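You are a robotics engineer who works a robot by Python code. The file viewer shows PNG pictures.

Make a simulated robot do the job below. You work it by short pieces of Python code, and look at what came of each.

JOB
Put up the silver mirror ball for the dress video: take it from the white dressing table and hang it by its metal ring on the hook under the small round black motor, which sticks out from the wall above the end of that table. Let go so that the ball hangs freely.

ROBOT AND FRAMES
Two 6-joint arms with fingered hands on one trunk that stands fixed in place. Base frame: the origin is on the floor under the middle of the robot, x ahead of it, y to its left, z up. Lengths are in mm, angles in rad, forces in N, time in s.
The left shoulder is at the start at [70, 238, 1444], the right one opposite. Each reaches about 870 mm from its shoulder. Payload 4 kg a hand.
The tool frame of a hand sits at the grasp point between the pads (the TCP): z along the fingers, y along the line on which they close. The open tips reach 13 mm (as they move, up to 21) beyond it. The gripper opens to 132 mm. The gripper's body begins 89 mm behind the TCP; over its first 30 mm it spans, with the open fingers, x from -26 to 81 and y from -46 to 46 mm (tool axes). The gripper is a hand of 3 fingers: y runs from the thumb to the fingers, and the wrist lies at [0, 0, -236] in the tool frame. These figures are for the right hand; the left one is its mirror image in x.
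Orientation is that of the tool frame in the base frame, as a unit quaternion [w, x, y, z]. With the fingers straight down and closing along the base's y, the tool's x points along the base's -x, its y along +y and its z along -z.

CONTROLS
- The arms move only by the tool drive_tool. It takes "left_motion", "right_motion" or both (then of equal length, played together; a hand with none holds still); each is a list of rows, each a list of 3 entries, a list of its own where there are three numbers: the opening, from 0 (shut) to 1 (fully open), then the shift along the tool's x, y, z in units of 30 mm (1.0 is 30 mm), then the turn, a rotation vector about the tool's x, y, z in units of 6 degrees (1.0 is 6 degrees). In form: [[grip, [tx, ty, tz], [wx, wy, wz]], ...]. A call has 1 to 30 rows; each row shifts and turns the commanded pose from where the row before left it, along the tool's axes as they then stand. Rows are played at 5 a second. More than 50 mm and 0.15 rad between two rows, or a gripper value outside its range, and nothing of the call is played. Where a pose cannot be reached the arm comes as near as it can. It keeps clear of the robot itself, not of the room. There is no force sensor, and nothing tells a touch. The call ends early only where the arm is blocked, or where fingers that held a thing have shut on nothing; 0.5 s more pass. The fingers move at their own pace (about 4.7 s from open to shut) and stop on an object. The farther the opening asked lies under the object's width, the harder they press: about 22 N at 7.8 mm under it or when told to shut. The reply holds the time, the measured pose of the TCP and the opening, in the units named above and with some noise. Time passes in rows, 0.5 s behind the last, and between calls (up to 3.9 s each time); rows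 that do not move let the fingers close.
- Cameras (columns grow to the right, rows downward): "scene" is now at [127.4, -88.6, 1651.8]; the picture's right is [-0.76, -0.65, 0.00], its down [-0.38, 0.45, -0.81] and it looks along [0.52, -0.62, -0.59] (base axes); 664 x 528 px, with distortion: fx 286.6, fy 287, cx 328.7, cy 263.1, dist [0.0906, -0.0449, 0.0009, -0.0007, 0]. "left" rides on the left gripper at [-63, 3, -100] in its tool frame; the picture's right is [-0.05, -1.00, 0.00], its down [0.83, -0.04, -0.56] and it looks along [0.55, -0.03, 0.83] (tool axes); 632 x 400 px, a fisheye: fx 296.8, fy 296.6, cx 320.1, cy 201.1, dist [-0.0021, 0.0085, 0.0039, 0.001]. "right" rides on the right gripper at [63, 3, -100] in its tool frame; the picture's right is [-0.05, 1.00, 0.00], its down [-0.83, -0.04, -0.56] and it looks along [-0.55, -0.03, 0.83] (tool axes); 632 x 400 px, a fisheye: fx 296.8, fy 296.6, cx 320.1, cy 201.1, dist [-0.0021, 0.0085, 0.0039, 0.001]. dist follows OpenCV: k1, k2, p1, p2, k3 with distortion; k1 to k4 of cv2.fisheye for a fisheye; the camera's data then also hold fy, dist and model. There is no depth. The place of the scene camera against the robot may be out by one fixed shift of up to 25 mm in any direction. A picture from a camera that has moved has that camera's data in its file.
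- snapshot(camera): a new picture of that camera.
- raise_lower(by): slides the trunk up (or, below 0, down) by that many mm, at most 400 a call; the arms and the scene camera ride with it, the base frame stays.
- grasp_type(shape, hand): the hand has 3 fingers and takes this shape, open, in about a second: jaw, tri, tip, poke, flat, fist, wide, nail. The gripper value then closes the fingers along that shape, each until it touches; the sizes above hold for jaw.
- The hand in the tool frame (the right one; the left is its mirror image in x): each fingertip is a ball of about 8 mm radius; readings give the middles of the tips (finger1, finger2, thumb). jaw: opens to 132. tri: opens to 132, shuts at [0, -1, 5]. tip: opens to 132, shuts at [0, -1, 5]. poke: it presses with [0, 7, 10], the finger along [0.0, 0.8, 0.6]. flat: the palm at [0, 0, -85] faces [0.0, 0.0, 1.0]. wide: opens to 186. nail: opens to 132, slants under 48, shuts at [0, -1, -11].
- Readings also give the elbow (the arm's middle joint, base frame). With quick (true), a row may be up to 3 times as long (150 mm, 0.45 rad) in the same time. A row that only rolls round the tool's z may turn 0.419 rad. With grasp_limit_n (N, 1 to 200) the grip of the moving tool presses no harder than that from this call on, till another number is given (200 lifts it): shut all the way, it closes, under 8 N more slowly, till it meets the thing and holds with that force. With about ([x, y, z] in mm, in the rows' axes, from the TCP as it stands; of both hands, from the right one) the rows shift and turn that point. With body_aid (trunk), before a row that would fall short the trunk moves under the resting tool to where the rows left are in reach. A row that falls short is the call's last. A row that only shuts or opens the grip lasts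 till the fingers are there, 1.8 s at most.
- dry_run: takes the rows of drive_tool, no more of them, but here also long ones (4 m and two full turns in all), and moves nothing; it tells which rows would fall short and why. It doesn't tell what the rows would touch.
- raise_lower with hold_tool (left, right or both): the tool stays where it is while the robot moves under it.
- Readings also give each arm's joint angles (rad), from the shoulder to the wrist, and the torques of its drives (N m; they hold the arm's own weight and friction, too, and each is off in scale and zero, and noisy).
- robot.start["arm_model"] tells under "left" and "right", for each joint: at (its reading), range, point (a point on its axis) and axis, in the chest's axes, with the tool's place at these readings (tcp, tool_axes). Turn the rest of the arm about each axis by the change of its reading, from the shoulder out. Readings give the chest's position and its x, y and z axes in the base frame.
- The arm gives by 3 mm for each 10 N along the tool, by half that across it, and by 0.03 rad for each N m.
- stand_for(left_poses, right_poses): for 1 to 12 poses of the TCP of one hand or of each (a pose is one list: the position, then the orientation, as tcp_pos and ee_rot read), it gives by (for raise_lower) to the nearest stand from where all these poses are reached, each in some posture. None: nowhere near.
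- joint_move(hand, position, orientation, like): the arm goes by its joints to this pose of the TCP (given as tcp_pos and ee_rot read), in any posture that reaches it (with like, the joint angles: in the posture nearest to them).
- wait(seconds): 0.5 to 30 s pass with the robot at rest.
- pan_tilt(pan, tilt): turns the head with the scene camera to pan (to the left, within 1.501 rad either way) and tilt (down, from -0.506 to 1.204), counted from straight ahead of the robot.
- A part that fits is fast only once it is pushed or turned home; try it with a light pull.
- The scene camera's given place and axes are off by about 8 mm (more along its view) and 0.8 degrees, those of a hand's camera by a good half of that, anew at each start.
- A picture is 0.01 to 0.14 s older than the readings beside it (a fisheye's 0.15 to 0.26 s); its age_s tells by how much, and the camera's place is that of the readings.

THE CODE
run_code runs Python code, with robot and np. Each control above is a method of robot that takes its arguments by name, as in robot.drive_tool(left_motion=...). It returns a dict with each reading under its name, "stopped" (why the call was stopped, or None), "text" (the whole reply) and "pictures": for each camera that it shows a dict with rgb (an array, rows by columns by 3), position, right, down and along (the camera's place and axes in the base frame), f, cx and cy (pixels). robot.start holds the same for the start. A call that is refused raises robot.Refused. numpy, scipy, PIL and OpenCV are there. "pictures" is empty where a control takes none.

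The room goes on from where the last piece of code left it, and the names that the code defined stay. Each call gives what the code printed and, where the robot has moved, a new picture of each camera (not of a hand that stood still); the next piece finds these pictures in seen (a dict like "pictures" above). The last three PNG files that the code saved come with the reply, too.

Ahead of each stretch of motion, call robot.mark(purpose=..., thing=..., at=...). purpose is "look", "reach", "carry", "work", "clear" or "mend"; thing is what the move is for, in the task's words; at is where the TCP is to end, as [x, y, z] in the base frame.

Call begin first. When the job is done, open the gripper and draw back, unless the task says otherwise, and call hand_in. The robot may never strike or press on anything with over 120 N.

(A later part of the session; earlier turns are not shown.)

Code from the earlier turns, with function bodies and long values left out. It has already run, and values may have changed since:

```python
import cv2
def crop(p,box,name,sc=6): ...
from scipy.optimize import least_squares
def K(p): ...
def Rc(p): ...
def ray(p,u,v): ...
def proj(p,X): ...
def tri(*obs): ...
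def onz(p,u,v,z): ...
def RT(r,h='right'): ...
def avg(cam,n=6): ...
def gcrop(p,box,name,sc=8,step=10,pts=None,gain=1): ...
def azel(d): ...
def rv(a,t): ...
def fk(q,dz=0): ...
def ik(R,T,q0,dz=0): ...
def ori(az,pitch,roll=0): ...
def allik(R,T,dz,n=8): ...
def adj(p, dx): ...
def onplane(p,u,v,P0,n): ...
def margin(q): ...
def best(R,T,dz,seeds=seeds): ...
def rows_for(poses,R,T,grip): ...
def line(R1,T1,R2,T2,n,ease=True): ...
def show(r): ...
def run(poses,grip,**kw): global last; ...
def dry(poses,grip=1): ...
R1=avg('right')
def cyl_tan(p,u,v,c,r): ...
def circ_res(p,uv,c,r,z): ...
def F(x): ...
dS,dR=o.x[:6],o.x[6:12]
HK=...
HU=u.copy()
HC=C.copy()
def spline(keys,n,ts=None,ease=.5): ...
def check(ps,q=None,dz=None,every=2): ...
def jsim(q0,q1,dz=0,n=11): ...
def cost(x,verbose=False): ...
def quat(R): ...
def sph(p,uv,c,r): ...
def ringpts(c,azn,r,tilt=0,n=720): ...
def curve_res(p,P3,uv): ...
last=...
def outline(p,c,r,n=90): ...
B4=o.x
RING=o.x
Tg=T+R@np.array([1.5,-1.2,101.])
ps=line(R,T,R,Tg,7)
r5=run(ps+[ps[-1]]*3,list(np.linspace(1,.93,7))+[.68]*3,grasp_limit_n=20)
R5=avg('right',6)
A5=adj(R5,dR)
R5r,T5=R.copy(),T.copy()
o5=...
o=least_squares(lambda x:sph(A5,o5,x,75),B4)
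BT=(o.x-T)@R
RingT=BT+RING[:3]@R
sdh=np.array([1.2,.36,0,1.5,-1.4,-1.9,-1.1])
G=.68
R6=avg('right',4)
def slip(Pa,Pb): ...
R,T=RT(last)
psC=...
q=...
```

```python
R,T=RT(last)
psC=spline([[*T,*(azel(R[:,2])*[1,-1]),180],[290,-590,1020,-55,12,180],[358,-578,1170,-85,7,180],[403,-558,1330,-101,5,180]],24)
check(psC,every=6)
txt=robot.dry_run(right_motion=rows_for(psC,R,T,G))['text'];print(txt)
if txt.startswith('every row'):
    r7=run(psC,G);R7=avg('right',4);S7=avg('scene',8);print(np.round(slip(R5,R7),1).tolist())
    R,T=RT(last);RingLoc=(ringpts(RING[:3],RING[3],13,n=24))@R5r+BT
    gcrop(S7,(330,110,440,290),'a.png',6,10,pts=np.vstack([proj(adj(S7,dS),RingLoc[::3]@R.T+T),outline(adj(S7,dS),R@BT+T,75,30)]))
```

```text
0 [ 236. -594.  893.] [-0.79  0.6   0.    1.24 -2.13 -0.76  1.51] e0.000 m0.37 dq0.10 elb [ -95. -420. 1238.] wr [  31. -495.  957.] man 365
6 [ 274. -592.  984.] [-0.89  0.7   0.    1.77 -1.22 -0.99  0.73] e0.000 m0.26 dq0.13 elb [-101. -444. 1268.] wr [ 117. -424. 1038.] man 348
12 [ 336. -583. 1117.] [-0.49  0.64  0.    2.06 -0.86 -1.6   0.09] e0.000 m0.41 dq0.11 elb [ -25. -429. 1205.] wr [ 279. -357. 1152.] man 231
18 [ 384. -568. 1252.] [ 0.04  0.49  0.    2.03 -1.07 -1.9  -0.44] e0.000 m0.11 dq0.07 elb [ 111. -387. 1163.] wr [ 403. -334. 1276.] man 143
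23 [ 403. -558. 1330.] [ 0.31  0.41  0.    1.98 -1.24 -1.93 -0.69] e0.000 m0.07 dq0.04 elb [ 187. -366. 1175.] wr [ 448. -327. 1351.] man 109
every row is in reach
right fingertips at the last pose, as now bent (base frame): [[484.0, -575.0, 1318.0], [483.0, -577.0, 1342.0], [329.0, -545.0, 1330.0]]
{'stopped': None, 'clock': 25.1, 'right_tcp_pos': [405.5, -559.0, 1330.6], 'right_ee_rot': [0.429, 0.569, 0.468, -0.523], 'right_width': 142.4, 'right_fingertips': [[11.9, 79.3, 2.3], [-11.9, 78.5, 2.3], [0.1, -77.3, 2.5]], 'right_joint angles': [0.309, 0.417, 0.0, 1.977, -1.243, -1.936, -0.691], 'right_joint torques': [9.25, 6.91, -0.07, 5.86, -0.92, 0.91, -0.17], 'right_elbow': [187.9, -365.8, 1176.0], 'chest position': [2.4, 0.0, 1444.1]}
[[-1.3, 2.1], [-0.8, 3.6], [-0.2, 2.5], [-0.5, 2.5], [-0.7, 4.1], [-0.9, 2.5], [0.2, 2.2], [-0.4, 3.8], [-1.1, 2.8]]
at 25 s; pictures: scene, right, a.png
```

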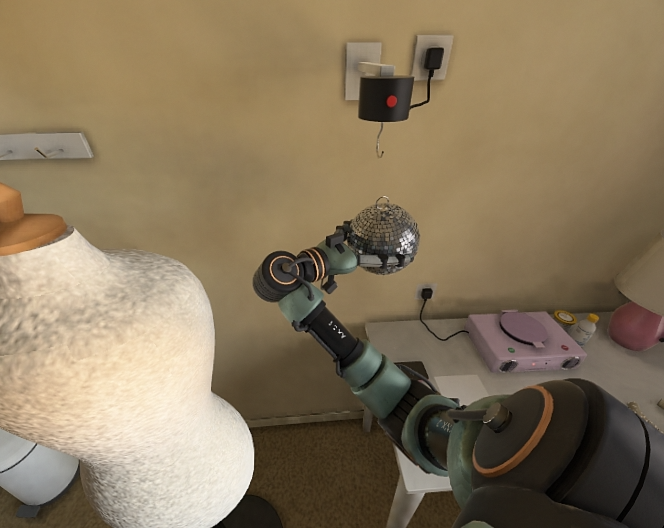

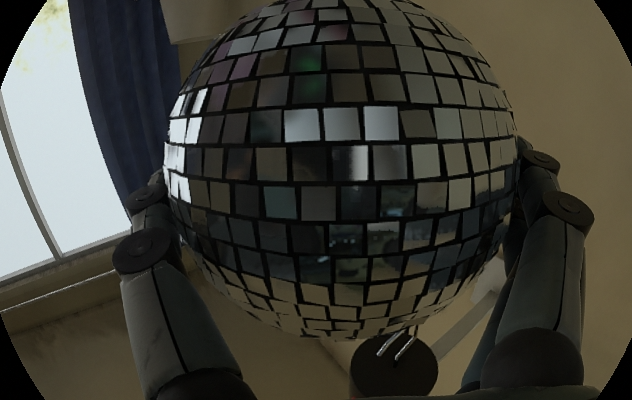

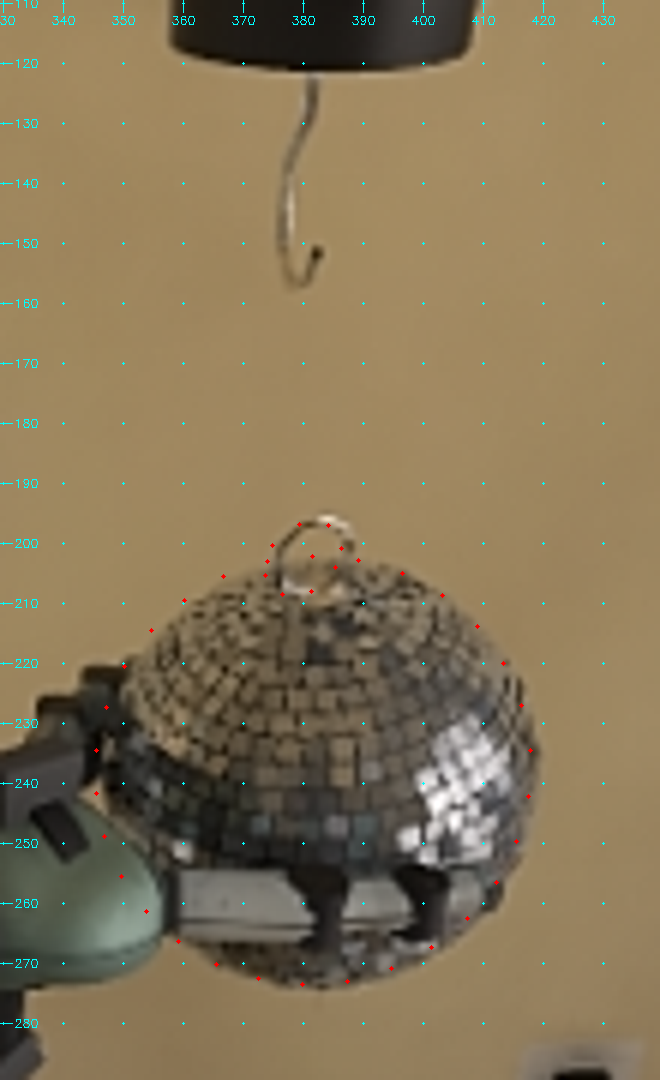

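```python
R7=avg('right',10);A7=adj(R7,dR)
a=np.linspace(0,2*np.pi,40)
gcrop(R7,(340,310,450,400),'a.png',10,10,pts=np.vstack([proj(A7,HK),proj(A7,HC+np.c_[44.6*np.cos(a),44.6*np.sin(a),1550.8+0*a])]),gain=2)
gcrop(S7,(362,118,398,214),'b.png',12,5,pts=proj(adj(S7,dS),HK))
print(proj(A7,HK),A7['position'],S7['position'],S7['along'])
```

```text
[[397.552 359.927]
 [398.065 355.374]
 [414.491 336.498]
 [417.21  322.49 ]
 [408.87  322.771]
 [387.408 342.639]
 [379.72  353.263]] [ 421.114 -452.418 1279.482] [ 128.4  -88.5 1651.7] [ 0.522 -0.618 -0.587]
at 25 s; pictures: a.png, b.png
```

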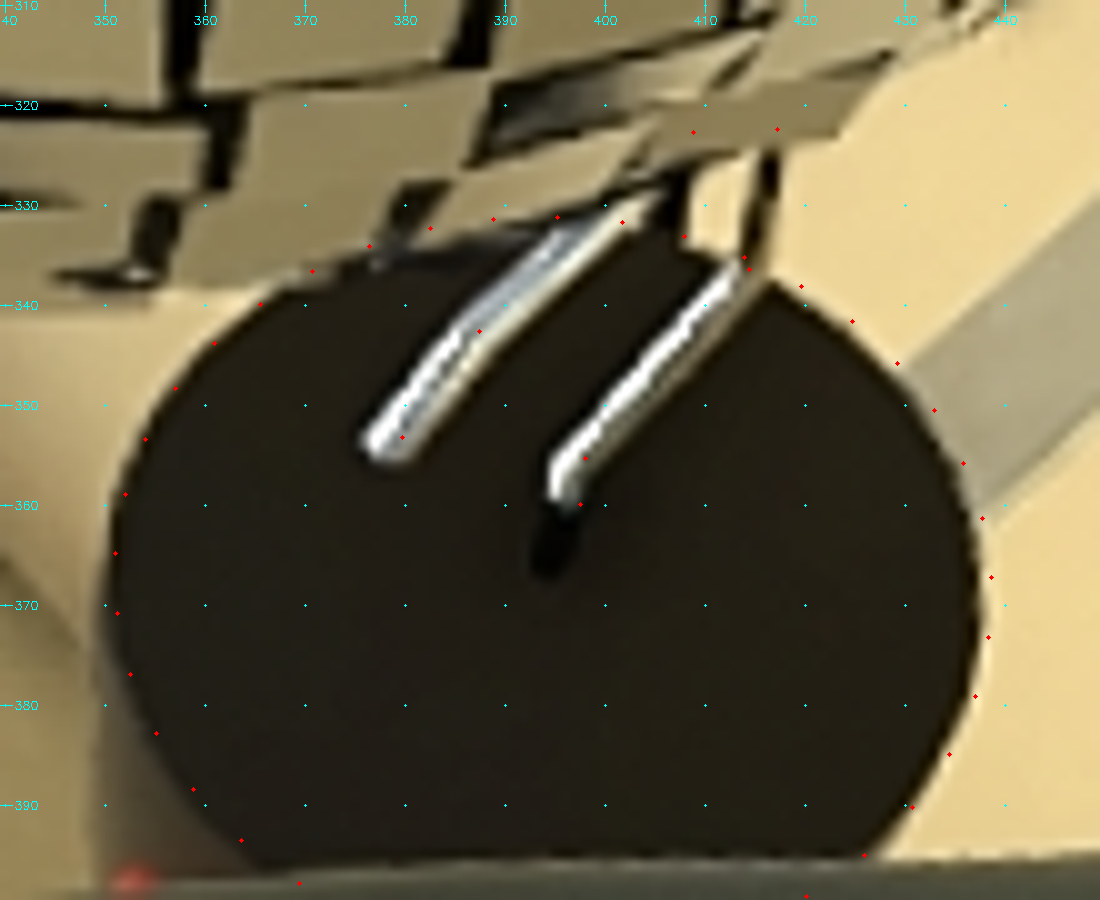

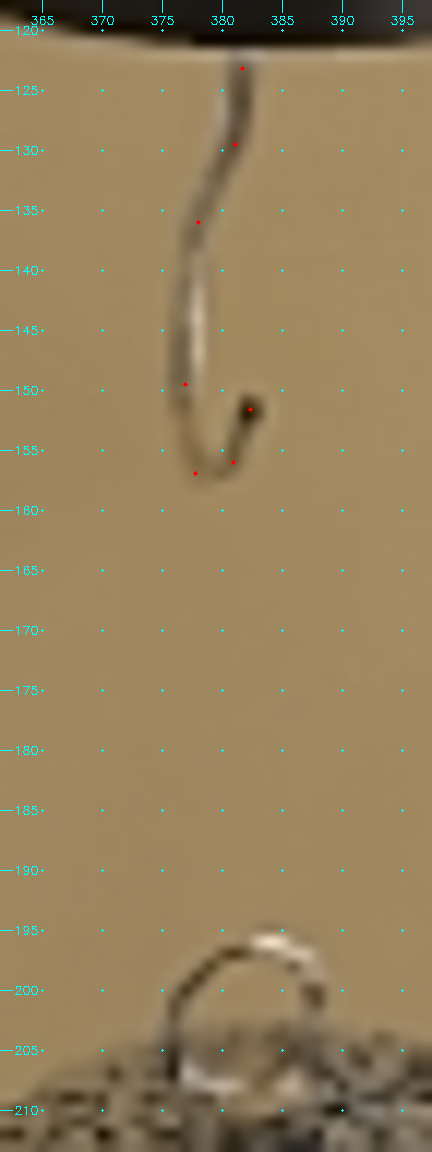

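```python
A1=adj(R1,dR);AS7=adj(S7,dS)
tip,e1=tri((A1,62.5,253.2),(A7,378.2,353.6));sb,e2=tri((A1,36.3,307.5),(A7,396.3,356.3));st,e3=tri((A1,48.3,301),(A7,414.8,336))
print(tip,e1,sb,e2,st,e3,azel(st-tip))
HU=(st-tip)*[1,1,0];HU/=np.linalg.norm(HU);HN=np.array([-HU[1],HU[0],0]);HC=sb*[1,1,0];HC+=HN*(((tip+st+sb)/3-HC)@HN)
for nm,p,L in(('R1',A1,[(48.3,301),(65,275.5),(69.5,267),(73.3,257.5),(72.3,253),(69.8,248.7),(66,250.3),(62.5,253.2)]),('R7',A7,[(416.3,326),(402,330.5),(395,335.5),(387,342.3),(382.5,348),(378.2,353.6)])):
    print(nm,[(round((X-HC)@HU,1),round(X[2],1)) for X in [onplane(p,*w,HC,HN).tolist()+np.zeros(3) for w in L]])
print('scene tip',proj(AS7,tip))
R,T=RT(last)
s7uv=np.array([(375.8,204),(376.3,201),(379,197.8),(382,196.5),(384.5,196.1),(387,197.5),(388,200.5),(377,207),(380,208),(385.5,207.5)])
RingD=ringpts(RING[:3],RING[3],13)@R5r+BT
o=least_squares(lambda x:curve_res(AS7,RingD@R.T+T+x[0]*HN+[0,0,x[1]],s7uv),[0,0]);print('ring offset in scene',o.x,o.fun.round(1))
o=least_squares(lambda x:proj(AS7,tip+x[0]*HN+[0,0,x[1]])[0]-[382.3,151.7],[0,0]);print('tip offset in scene',o.x)
```

```text
[ 431.904 -589.225 1498.209] [np.float64(0.5), np.float64(0.5)] [ 450.842 -607.493 1530.015] [np.float64(0.4), np.float64(0.4)] [ 465.641 -622.163 1514.376] [np.float64(0.0), np.float64(0.0)] [-44.313  18.926]
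R1 [(np.float64(20.7), np.float64(1514.4)), (np.float64(18.1), np.float64(1490.2)), (np.float64(13.7), np.float64(1484.0)), (np.float64(5.2), np.float64(1479.7)), (np.float64(-5.4), np.float64(1482.7)), (np.float64(-17.8), np.float64(1487.8)), (np.float64(-22.7), np.float64(1493.2)), (np.float64(-24.9), np.float64(1497.7))]
R7 [(np.float64(18.1), np.float64(1496.0)), (np.float64(-2.2), np.float64(1485.0)), (np.float64(-10.2), np.float64(1485.1)), (np.float64(-18.8), np.float64(1487.3)), (np.float64(-23.0), np.float64(1492.0)), (np.float64(-27.0), np.float64(1497.0))]
scene tip [[382.654 151.568]]
ring offset in scene [-3.933  0.505] [-0.1  0.2  0.2 -0.1  0.1 -0.2 -0.4 -0.2 -0.5  0.9]
tip offset in scene [ 0.638 -0.215]
at 25 s; pictures: none, as the robot has not moved
```

```python
prof=np.array([(-26.3,1498.2),(-22.7,1492.7),(-18,1487.6),(-10,1483),(-2,1480.3),(5,1480.2),(13.7,1484),(18.5,1490.5),(20.3,1514.4),(0,1530)])
pp=np.vstack([np.linspace(prof[i],prof[i+1],12) for i in range(len(prof)-1)]);HP=HC+np.outer(pp[:,0],HU)+np.outer(pp[:,1],[0,0,1])
upT=R5r.T@[0,0,1.];RingS=RingD[::8]
def pose_for(uu,z,az,p,roll,lat=0):
    r_=ori(az,p,180+roll);return r_,HC+uu*HU+lat*HN+[0,0,z]-r_@RingT
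def clear(r_,t_):
    H=(HP-t_)@r_;d1=np.linalg.norm(H[:,None]-RingS[None],axis=2).min()-3.1;d2=np.linalg.norm(H-BT,axis=1).min()-75.5-1.7
    h=(H-BT)@upT;rr=np.linalg.norm(H-BT-np.outer(h,upT),axis=1);d3=np.hypot(np.maximum(h-77,0),np.maximum(rr-10,0)).min()-1.7
    return min(d1,d2,d3)
for p,roll in((16,0),(8,0),(8,15),(8,-15),(8,-25),(8,25)):
    up=ori(-107,p,180+roll)@upT;out=[]
    for uu in(-32,-28,-25,-22,-18,-12,-6,0):
        zs=np.arange(-18,8,.5)+np.interp(uu,prof[:6,0],prof[:6,1]);zs=zs[zs>np.interp(uu,prof[:6,0],prof[:6,1])-11];c=[clear(*pose_for(uu,z,-107,p,roll)) for z in zs];out.append((uu,round(float(zs[np.argmax(c)]),1),round(float(max(c)),1)))
    print(p,roll,'tilt',np.degrees([up@HU,up@HN]).round(),out)
q=np.array(last['right_joint angles'])
for az in(-100,-104,-108):
  for p in(6,9,12):
    print(az,p,[(ik(*pose_for(uu,z,az,p,ro),q)[0][5].round(3)) for uu,z,ro in((-42,1492,15),(-42,1492,-15),(-26,1492,0),(0,1472,0))])
```

```text
16 0 tilt [-0.  0.] [(-32, 1490.7, 4.9), (-28, 1491.2, 3.2), (-25, 1490.7, 2.5), (-22, 1489.4, 2.6), (-18, 1486.1, 4.2), (-12, 1482.2, 6.3), (-6, 1480.7, 8.0), (0, 1479.8, 9.0)]
8 0 tilt [-4.  7.] [(-32, 1489.2, 4.5), (-28, 1490.2, 2.5), (-25, 1490.2, 1.9), (-22, 1488.9, 2.0), (-18, 1486.1, 3.6), (-12, 1482.2, 5.8), (-6, 1480.7, 7.5), (0, 1479.8, 8.7)]
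8 15 tilt [-17.   1.] [(-32, 1487.7, -1.0), (-28, 1487.7, -1.2), (-25, 1486.7, -0.4), (-22, 1481.4, -1.1), (-18, 1485.6, 0.6), (-12, 1482.2, 3.2), (-6, 1480.2, 5.3), (0, 1479.8, 7.6)]
8 -15 tilt [ 8. 14.] [(-32, 1494.2, 6.0), (-28, 1493.2, 4.6), (-25, 1491.7, 4.2), (-22, 1489.4, 4.6), (-18, 1486.1, 6.1), (-12, 1482.7, 7.8), (-6, 1480.7, 8.8), (0, 1479.8, 8.8)]
8 -25 tilt [16. 18.] [(-32, 1496.2, 6.9), (-28, 1494.2, 5.6), (-25, 1492.7, 5.5), (-22, 1489.9, 6.3), (-18, 1486.6, 7.6), (-12, 1483.2, 8.8), (-6, 1481.2, 9.0), (0, 1480.3, 8.1)]
8 25 tilt [-25.  -3.] [(-32, 1487.7, -6.2), (-28, 1487.7, -6.0), (-25, 1485.7, -3.7), (-22, 1481.4, 0.8), (-18, 1477.1, 0.3), (-12, 1482.2, 1.3), (-6, 1480.2, 3.7), (0, 1479.8, 6.3)]
-100 6 [np.float64(-1.889), np.float64(-1.996), np.float64(-1.918), np.float64(-1.876)]
-100 9 [np.float64(-1.925), np.float64(-2.007), np.float64(-1.954), np.float64(-1.911)]
-100 12 [np.float64(-1.962), np.float64(-2.007), np.float64(-1.99), np.float64(-1.948)]
-104 6 [np.float64(-1.905), np.float64(-1.996), np.float64(-1.928), np.float64(-1.89)]
-104 9 [np.float64(-1.939), np.float64(-2.007), np.float64(-1.962), np.float64(-1.924)]
-104 12 [np.float64(-1.974), np.float64(-2.007), np.float64(-1.997), np.float64(-1.958)]
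-108 6 [np.float64(-1.924), np.float64(-2.003), np.float64(-1.944), np.float64(-1.909)]
-108 9 [np.float64(-1.957), np.float64(-2.007), np.float64(-1.976), np.float64(-1.941)]
-108 12 [np.float64(-1.991), np.float64(-2.007), np.float64(-2.007), np.float64(-1.973)]
at 25 s; pictures: none, as the robot has not moved
```

```python
for dz in(-150,-200,-250,-300):
  for az,p,ro in((-106,12,-20),(-106,16,-18),(-110,14,-20)):
    r_,t_=pose_for(-42,1496,az,p,ro);q,e=ik(r_,t_,sdh,dz);q2,e2=ik(*pose_for(0,1472,az,16,0),sdh,dz)
    nr=r_@R5r.T@[np.cos(RING[3]),np.sin(RING[3]),0]
    print(dz,az,p,ro,q.round(2),round(e,3),q2[5].round(2),fk(q,dz)[2][[3,5]].round().tolist(),azel(-nr).round())
```

```text
-150 -106 12 -20 [ 1.04  0.39  0.    1.82 -1.4  -1.95 -1.65] 0.0 -1.94 [[341.0, -360.0, 1171.0], [459.0, -341.0, 1465.0]] [-35. -16.]
-150 -106 16 -18 [ 1.1   0.37  0.    1.78 -1.4  -1.99 -1.62] 0.0 -1.94 [[349.0, -354.0, 1185.0], [462.0, -340.0, 1480.0]] [-34. -16.]
-150 -110 14 -20 [ 1.09  0.37  0.    1.74 -1.47 -1.97 -1.62] 0.0 -1.95 [[349.0, -352.0, 1183.0], [476.0, -344.0, 1473.0]] [-38. -17.]
-200 -106 12 -20 [ 1.2   0.35  0.    1.73 -1.45 -1.89 -1.71] 0.0 -1.9 [[361.0, -348.0, 1163.0], [459.0, -341.0, 1465.0]] [-35. -16.]
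-200 -106 16 -18 [ 1.25  0.33  0.    1.68 -1.46 -1.94 -1.67] 0.0 -1.9 [[367.0, -342.0, 1178.0], [462.0, -340.0, 1480.0]] [-34. -16.]
-200 -110 14 -20 [ 1.24  0.33  0.    1.64 -1.52 -1.92 -1.67] 0.0 -1.91 [[367.0, -341.0, 1175.0], [476.0, -344.0, 1473.0]] [-38. -17.]
-250 -106 12 -20 [ 1.36  0.31  0.    1.61 -1.5  -1.84 -1.74] 0.0 -1.86 [[375.0, -336.0, 1159.0], [459.0, -341.0, 1465.0]] [-35. -16.]
-250 -106 16 -18 [ 1.41  0.29  0.    1.55 -1.5  -1.89 -1.7 ] 0.0 -1.86 [[378.0, -330.0, 1175.0], [462.0, -340.0, 1480.0]] [-34. -16.]
-250 -110 14 -20 [ 1.4   0.29  0.    1.51 -1.56 -1.87 -1.69] 0.0 -1.87 [[378.0, -330.0, 1172.0], [476.0, -344.0, 1473.0]] [-38. -17.]
-300 -106 12 -20 [ 1.52  0.27  0.    1.46 -1.54 -1.79 -1.75] 0.0 -1.82 [[380.0, -324.0, 1158.0], [459.0, -341.0, 1465.0]] [-35. -16.]
-300 -106 16 -18 [ 1.57  0.26  0.    1.39 -1.54 -1.85 -1.7 ] 0.0 -1.82 [[380.0, -319.0, 1175.0], [462.0, -340.0, 1480.0]] [-34. -16.]
-300 -110 14 -20 [ 1.56  0.26  0.    1.36 -1.6  -1.83 -1.69] 0.0 -1.84 [[380.0, -319.0, 1172.0], [476.0, -344.0, 1473.0]] [-38. -17.]
at 25 s; pictures: none, as the robot has not moved
```

```python
RP,TP=pose_for(-46,1496,-111,14,-20,lat=2)
robot.mark(purpose='carry',thing='silver mirror ball',at=list(map(float,TP)))
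last=robot.raise_lower(by=-200,hold_tool='right');show(last)
last=robot.pan_tilt(pan=-0.95,tilt=0.3)
R,T=RT(last);ps=line(R,T,RP,TP,9);check(ps)
print([round(clear(*p),1) for p in ps])
txt=robot.dry_run(right_motion=rows_for(ps,R,T,G))['text'];print(txt)
def view(tag='a'):
    S=avg('scene',10);R,T=RT(last);A=adj(S,dS);u0,v0=proj(A,tip)[0].astype(int)
    gcrop(S,(u0-25,v0-30,u0+25,v0+25),tag+'.png',18,5)
    gcrop(S,(u0-55,v0-35,u0+55,v0+90),tag+'2.png',8,10,pts=np.vstack([proj(A,RingD[::60]@R.T+T),proj(A,HP[::12]),outline(A,R@BT+T,75,30)]))
    c=R@RingT+T-HC;print('ring u,lat,z',c@HU,c@HN,c[2],'tip px',proj(A,tip),'ring px',proj(A,R@RingT+T));return S
if txt.startswith('every row') and min(clear(*p) for p in ps)>10:
    r8=run(ps,G);S8=view()
```

```text
{'stopped': None, 'clock': 28.5, 'right_tcp_pos': [405.5, -558.6, 1330.8], 'right_ee_rot': [0.43, 0.568, 0.467, -0.523], 'right_width': 141.9, 'right_fingertips': [[11.9, 79.3, 2.3], [-11.9, 78.5, 2.3], [0.1, -77.3, 2.5]], 'right_joint angles': [0.834, 0.408, 0.0, 1.965, -1.347, -1.871, -1.225], 'right_joint torques': [12.3, 4.64, -0.09, 3.18, -0.3, 1.32, -0.07], 'right_elbow': [307.5, -366.7, 1069.2], 'chest position': [3.2, 0.3, 1244.1]}
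0 [ 405. -558. 1336.] [ 0.87  0.4   0.    1.94 -1.36 -1.87 -1.26] e0.000 m0.13 dq0.04 elb [ 315. -361. 1076.] wr [ 453. -328. 1360.] man 110
2 [ 403. -557. 1356.] [ 0.96  0.37  0.    1.88 -1.4  -1.89 -1.37] e0.000 m0.12 dq0.06 elb [ 332. -354. 1098.] wr [ 458. -330. 1388.] man 117
4 [ 400. -556. 1379.] [ 1.07  0.35  0.    1.79 -1.46 -1.9  -1.5 ] e0.000 m0.11 dq0.06 elb [ 349. -347. 1127.] wr [ 466. -333. 1422.] man 120
6 [ 398. -555. 1401.] [ 1.18  0.33  0.    1.7  -1.51 -1.91 -1.6 ] e0.000 m0.10 dq0.05 elb [ 362. -341. 1156.] wr [ 473. -337. 1453.] man 127
8 [ 396. -554. 1416.] [ 1.25  0.32  0.    1.63 -1.55 -1.92 -1.66] e0.000 m0.09 dq0.03 elb [ 368. -337. 1176.] wr [ 478. -340. 1473.] man 124
[np.float64(69.0), np.float64(60.9), np.float64(51.5), np.float64(41.5), np.float64(32.0), np.float64(23.4), np.float64(17.3), np.float64(15.0), np.float64(14.4)]
every row is in reach
right fingertips at the last pose, as now bent (base frame): [[464.0, -573.0, 1378.0], [470.0, -581.0, 1399.0], [324.0, -536.0, 1441.0]]
{'stopped': None, 'clock': 31.9, 'right_tcp_pos': [396.1, -554.4, 1414.3], 'right_ee_rot': [0.254, 0.563, 0.555, -0.558], 'right_width': 142.4, 'right_fingertips': [[12.7, 79.9, 2.6], [-12.2, 80.0, 2.6], [0.1, -77.3, 2.5]], 'right_joint angles': [1.248, 0.323, 0.0, 1.642, -1.546, -1.927, -1.676], 'right_joint torques': [14.66, 1.72, 0.06, 2.8, -0.21, 1.42, -0.1], 'right_elbow': [369.8, -337.4, 1177.3], 'chest position': [3.3, 0.5, 1244.1]}
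ring u,lat,z -45.83192669653261 1.48423214154732 1494.2328207340945 tip px [[352.745 169.91 ]] ring px [[354.524 172.222]]
at 32 s; pictures: scene, right, left, a.png, a2.png
```

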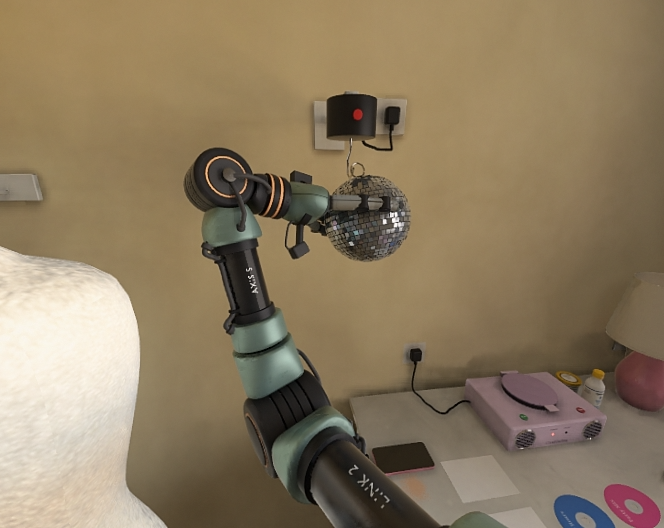

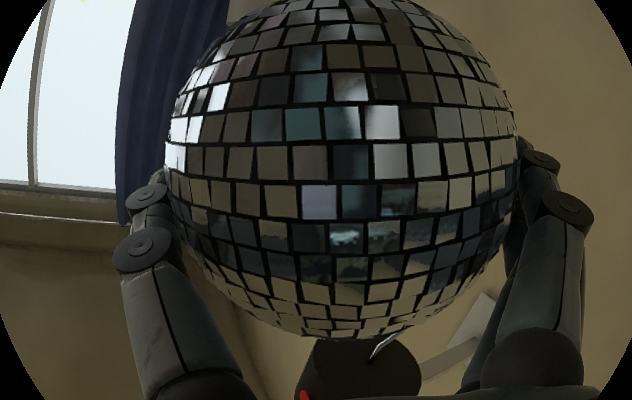

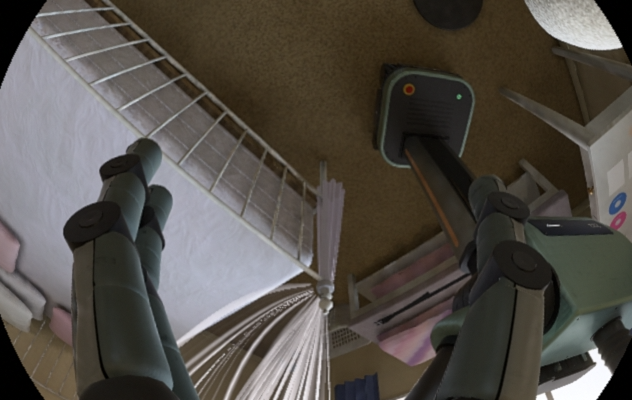

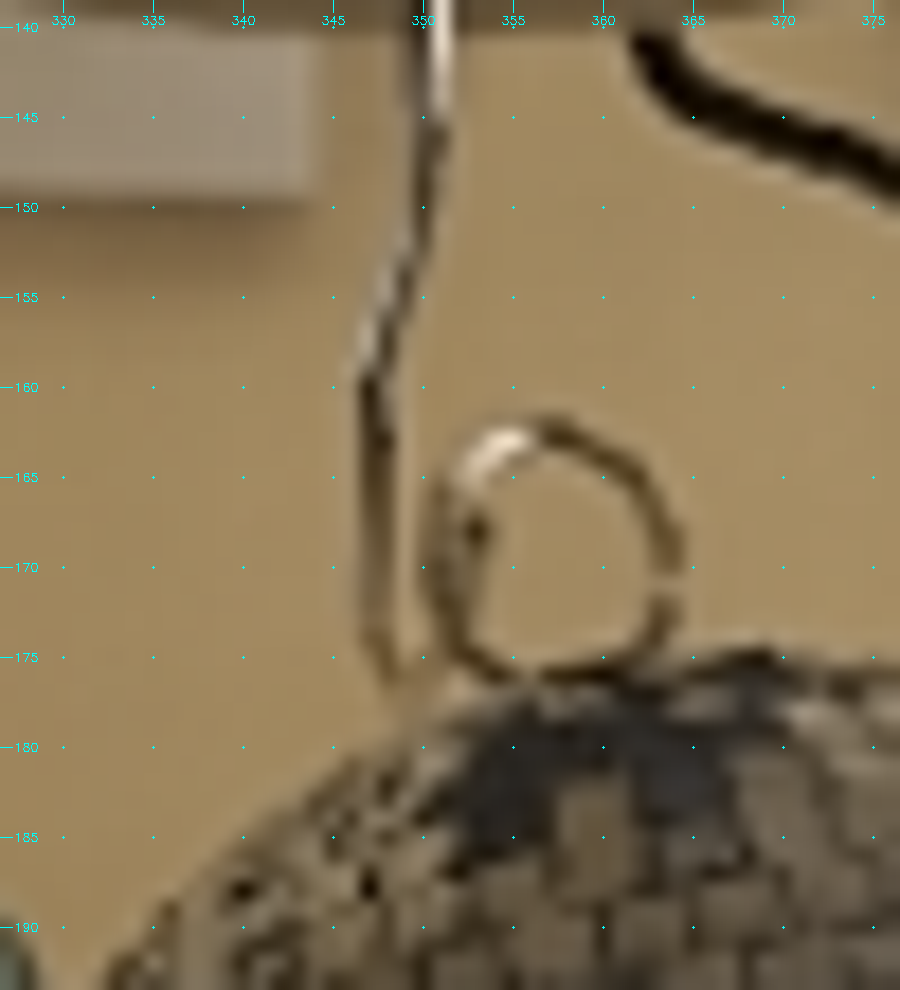

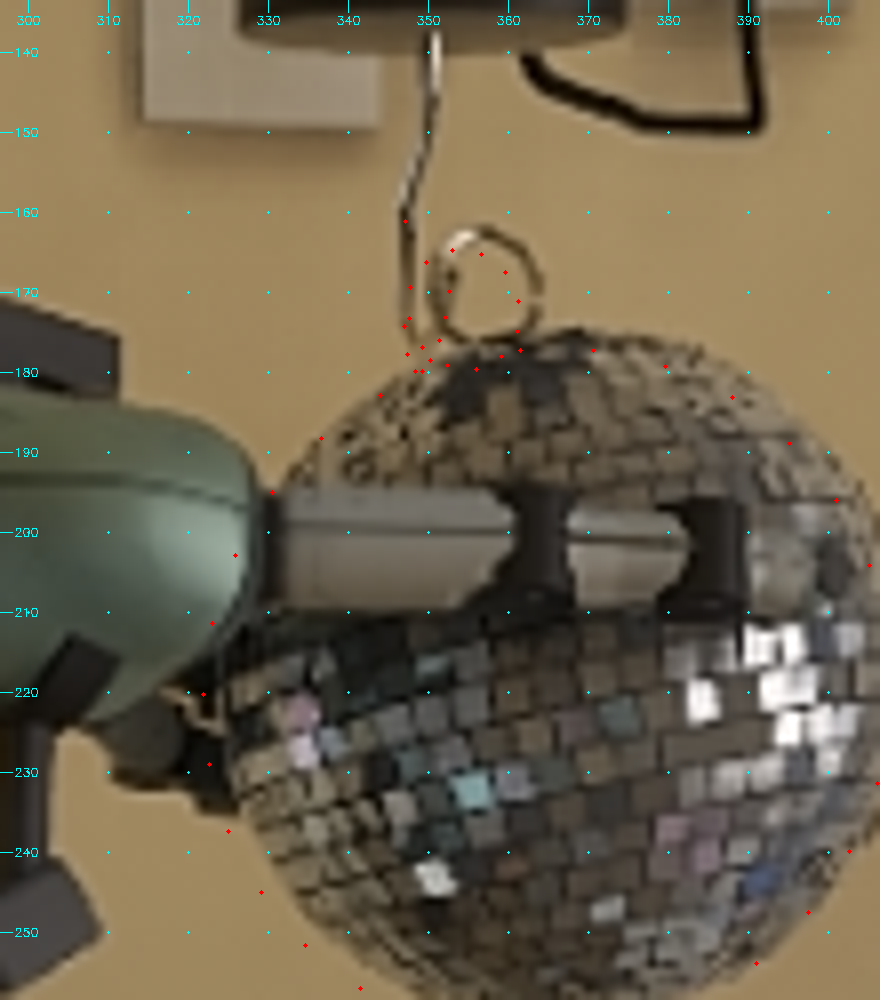

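```python
R8=avg('right',6);print(np.round(slip(R5,R8),1).tolist());A8=adj(R8,dR)
gcrop(R8,(290,310,430,400),'b.png',7,10,pts=np.vstack([proj(A8,HP[-12::3]),proj(A8,sb),proj(A8,HC+np.c_[44.6*np.cos(a),44.6*np.sin(a),1550.8+0*a])]),gain=2)
R,T=RT(last);off=R.T@(-4.4*HN+1.0*HU+[0,0,.9]);RingT=RingT+off;RingD=RingD+off;RingS=RingD[::8];BT=BT+off*.7
ps=[pose_for(uu,z,-111,14,-20) for uu,z in((-42,1496),(-38,1496.3),(-34,1496),(-31,1495.3),(-28,1494.2),(-25,1492.5),(-22,1490),(-20,1488))]
print([round(float(clear(*p)),1) for p in ps])
robot.mark(purpose='carry',thing='silver mirror ball',at=list(map(float,pose_for(1,1472,-111,16,0)[1])))
r9=run(ps,G);S9=view()
```

```text
[[-0.2, 1.3], [0.2, 2.5], [0.3, 1.4], [0.5, 1.9], [0.1, 2.8], [-0.6, 1.8], [0.7, 1.7], [0.3, 2.7], [-0.4, 1.9]]
[12.5, 10.0, 7.8, 6.4, 5.5, 5.3, 6.0, 6.6]
{'stopped': None, 'clock': 33.8, 'right_tcp_pos': [414.4, -570.1, 1408.6], 'right_ee_rot': [-0.256, -0.561, -0.551, 0.562], 'right_width': 142.7, 'right_fingertips': [[12.7, 79.9, 2.6], [-12.2, 80.0, 2.6], [0.1, -77.3, 2.5]], 'right_joint angles': [1.243, 0.344, 0.0, 1.567, -1.497, -1.913, -1.588], 'right_joint torques': [14.78, 1.81, -0.4, 3.36, -0.36, 1.34, -0.1], 'right_elbow': [365.3, -344.8, 1176.6], 'chest position': [3.4, 0.3, 1244.1]}
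ring u,lat,z -21.31925048666068 -0.585186381608758 1489.667136637273 tip px [[352.782 169.855]] ring px [[352.232 174.821]]
at 34 s; pictures: scene, right, b.png, a.png, a2.png
```

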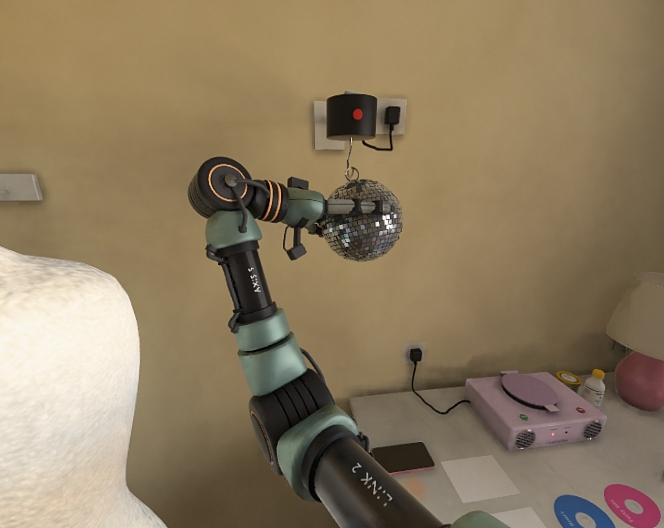

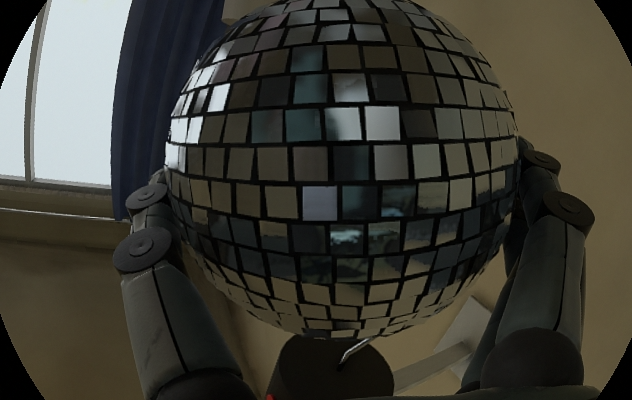

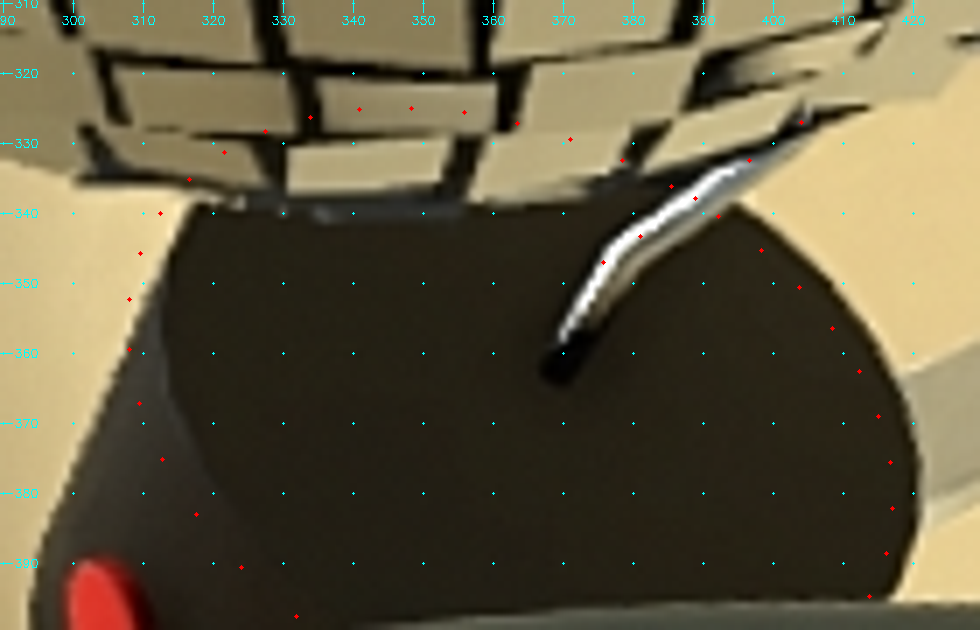

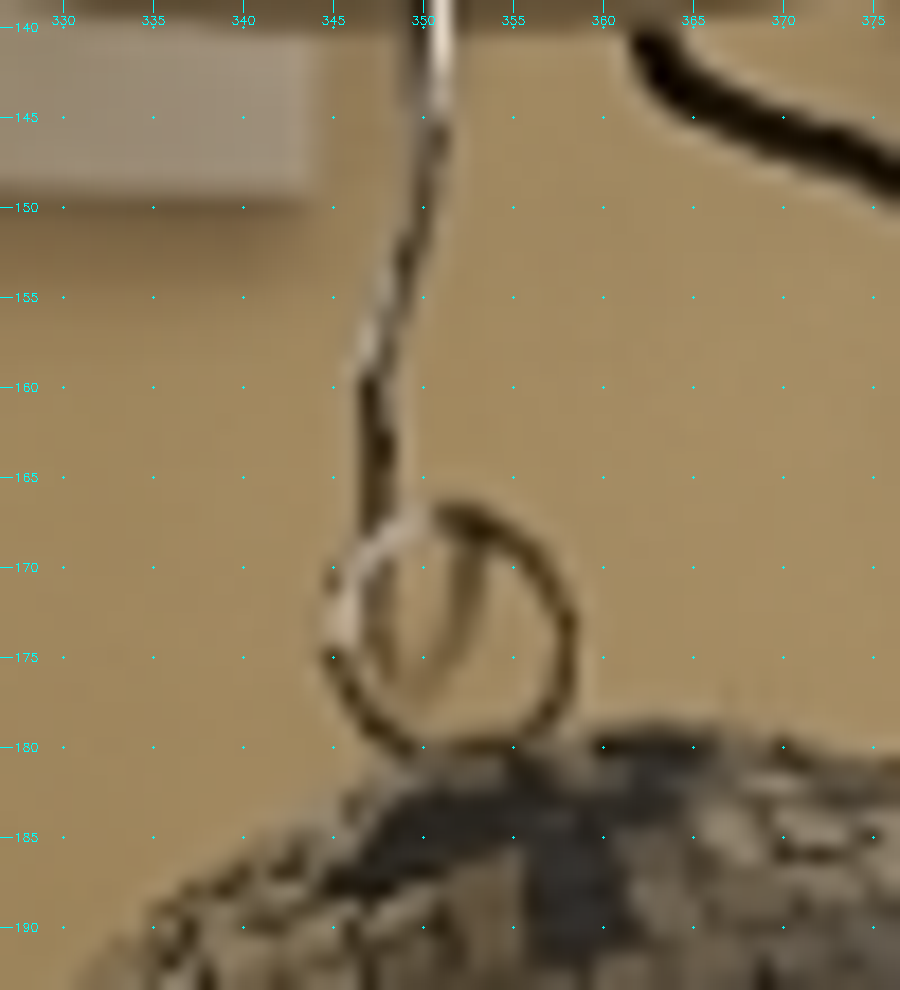

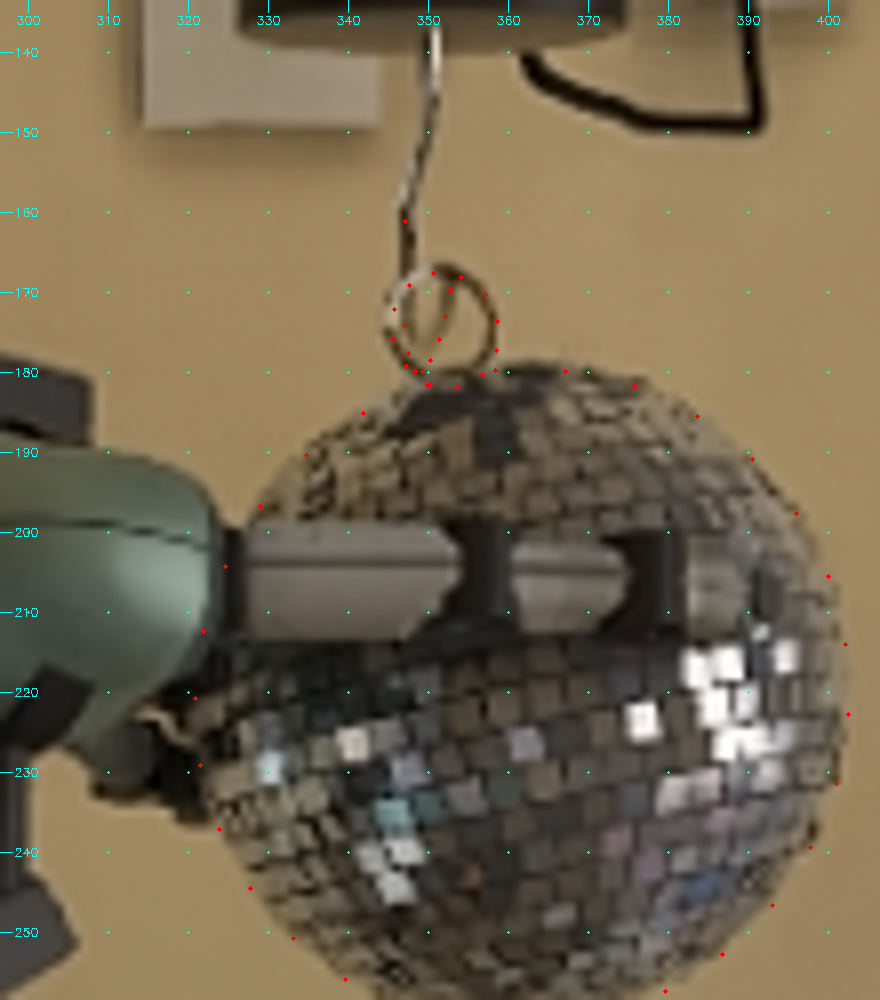

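```python
R9=avg('right',4);print(np.round(slip(R8,R9),1).tolist())
cmd=ps[-1]
def runc(poses,grip,**kw):
    global last,cmd
    r=robot.drive_tool(right_motion=rows_for(poses,*cmd,grip),**kw);last=r;cmd=poses[-1];show(r);return r
ps=[pose_for(uu,z,-111,p,ro) for uu,z,p,ro in((-17,1486,14,-19),(-13,1483.5,14.3,-16),(-9,1481.5,14.6,-13),(-5,1480,15,-9),(-2,1478.5,15.3,-5),(0,1477,15.5,-2),(1,1475,15.5,0),(1,1474,15.5,0))]
print([round(float(clear(*p)),1) for p in ps]);check(ps,every=4)
r10=runc(ps,G);S10=view();R10=avg('right',4);print(np.round(slip(R8,R10),1).tolist())
A10=adj(R10,dR);gcrop(R10,(270,310,410,400),'b.png',7,10,pts=np.vstack([proj(A10,HP[-12::3]),proj(A10,sb)]),gain=2)
```

```text
[[0.3, 0.5], [0.4, 0.9], [0.5, 0.6], [0.1, 0.7], [0.4, 0.9], [0.4, 0.4], [0.7, 0.5], [0.3, 1.0], [0.2, 0.7]]
[7.6, 8.2, 8.4, 8.4, 7.8, 6.6, 4.6, 3.6]
0 [ 419. -573. 1405.] [ 1.24  0.34  0.    1.54 -1.49 -1.92 -1.55] e0.000 m0.09 dq0.04 elb [ 366. -345. 1176.] wr [ 502. -359. 1462.] man 135
4 [ 451. -588. 1394.] [ 1.28  0.35  0.    1.39 -1.44 -1.91 -1.18] e0.000 m0.10 dq0.10 elb [ 368. -346. 1187.] wr [ 532. -375. 1456.] man 144
7 [ 460. -592. 1389.] [ 1.29  0.35  0.    1.35 -1.42 -1.91 -1.05] e0.000 m0.10 dq0.00 elb [ 368. -346. 1189.] wr [ 541. -380. 1452.] man 144
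{'stopped': None, 'clock': 35.7, 'right_tcp_pos': [459.8, -591.8, 1389.8], 'right_ee_rot': [0.342, 0.656, 0.45, -0.5], 'right_width': 142.7, 'right_fingertips': [[12.7, 79.9, 2.6], [-12.2, 80.0, 2.6], [0.1, -77.3, 2.5]], 'right_joint angles': [1.29, 0.349, 0.0, 1.353, -1.426, -1.909, -1.059], 'right_joint torques': [16.47, 1.78, 0.2, 4.24, -0.52, 1.31, -0.14], 'right_elbow': [370.9, -344.6, 1190.6], 'chest position': [3.5, 0.2, 1244.1]}
ring u,lat,z 0.5054053565134654 0.5684173425046828 1474.734631743943 tip px [[352.775 169.805]] ring px [[348.629 182.877]]
[[-0.0, 0.7], [0.0, 1.1], [0.2, 0.7], [0.1, 0.7], [0.2, 1.2], [0.4, 0.7], [0.4, 0.6], [0.3, 1.1], [-0.1, 0.8]]
at 36 s; pictures: scene, right, a.png, a2.png, b.png
```

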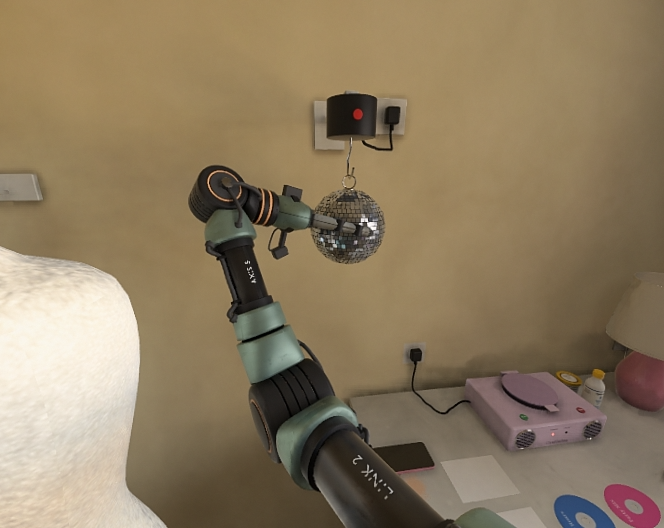

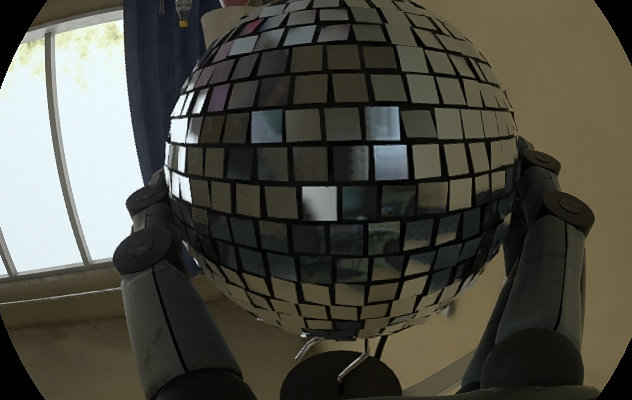

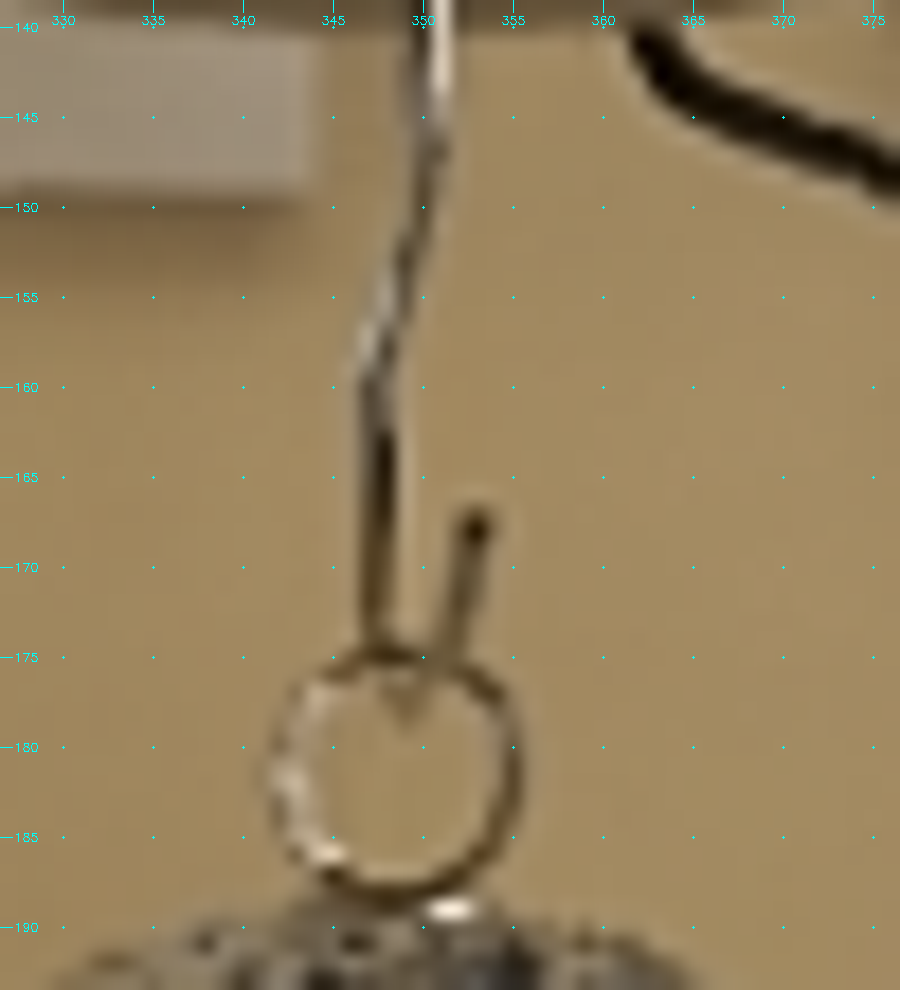

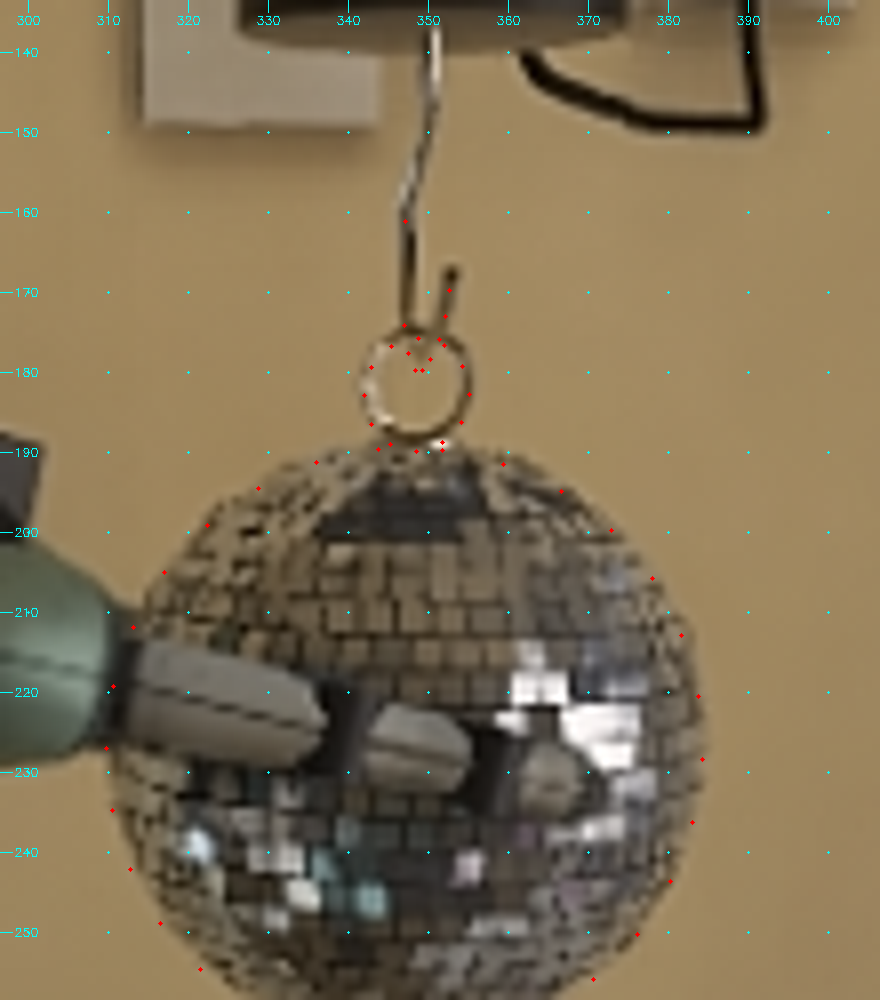

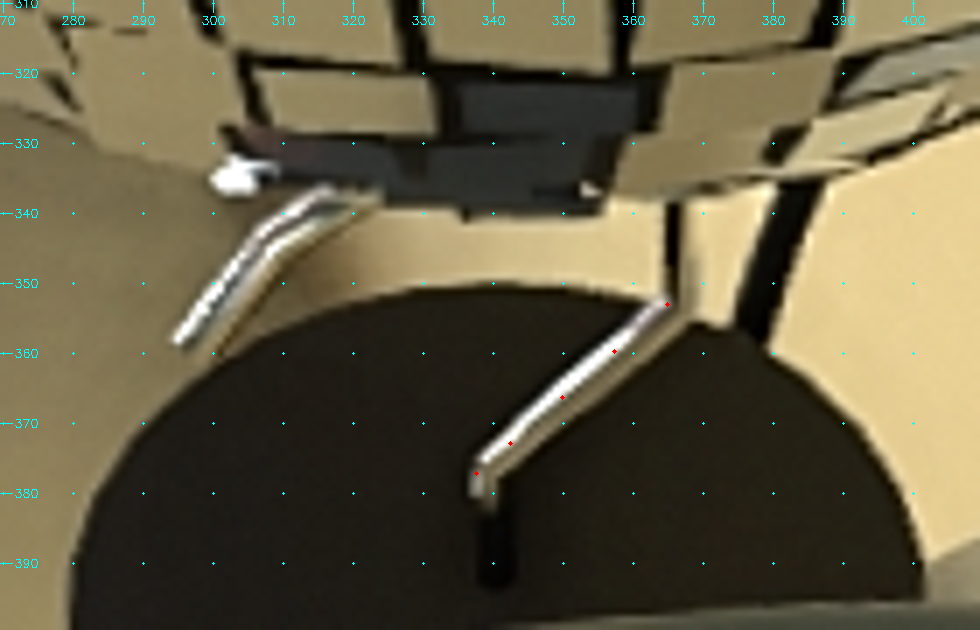

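```python
ps=[pose_for(1.3,1472.5,-111,15.5,0,lat=-.5),pose_for(1.5,1471.2,-111,15.5,0,lat=-1)]
r11=runc(ps,G)
robot.mark(purpose='clear',thing='silver mirror ball',at=[345,-540,1225])
r12=runc([cmd]*5,[.78,.83,.89,.95,1.]);S12=view()
```

```text
{'stopped': None, 'clock': 36.6, 'right_tcp_pos': [459.0, -593.8, 1388.0], 'right_ee_rot': [0.344, 0.655, 0.449, -0.5], 'right_width': 142.0, 'right_fingertips': [[11.6, 78.3, 2.1], [-12.5, 78.9, 2.1], [0.1, -77.3, 2.5]], 'right_joint angles': [1.279, 0.354, 0.0, 1.361, -1.421, -1.909, -1.056], 'right_joint torques': [13.82, 1.4, -0.08, 3.49, -0.1, 0.73, -0.17], 'right_elbow': [367.0, -348.8, 1187.1], 'chest position': [3.0, 0.7, 1245.0]}
{'stopped': None, 'clock': 39.0, 'right_tcp_pos': [459.1, -593.0, 1387.1], 'right_ee_rot': [0.342, 0.655, 0.448, -0.502], 'right_width': 185.3, 'right_fingertips': [[11.9, 101.7, -13.4], [-12.1, 102.2, -12.6], [-0.6, -101.2, -15.5]], 'right_joint angles': [1.278, 0.354, 0.0, 1.361, -1.421, -1.909, -1.058], 'right_joint torques': [14.99, 1.9, -0.25, 3.67, -0.23, 0.73, -0.1], 'right_elbow': [367.0, -348.8, 1187.1], 'chest position': [3.4, 0.3, 1244.9]}
ring u,lat,z 0.661646494038781 -0.3877160676977692 1472.12275541547 tip px [[352.8   170.041]] ring px [[349.078 184.499]]
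at 39 s; pictures: scene, right, a.png, a2.png
```

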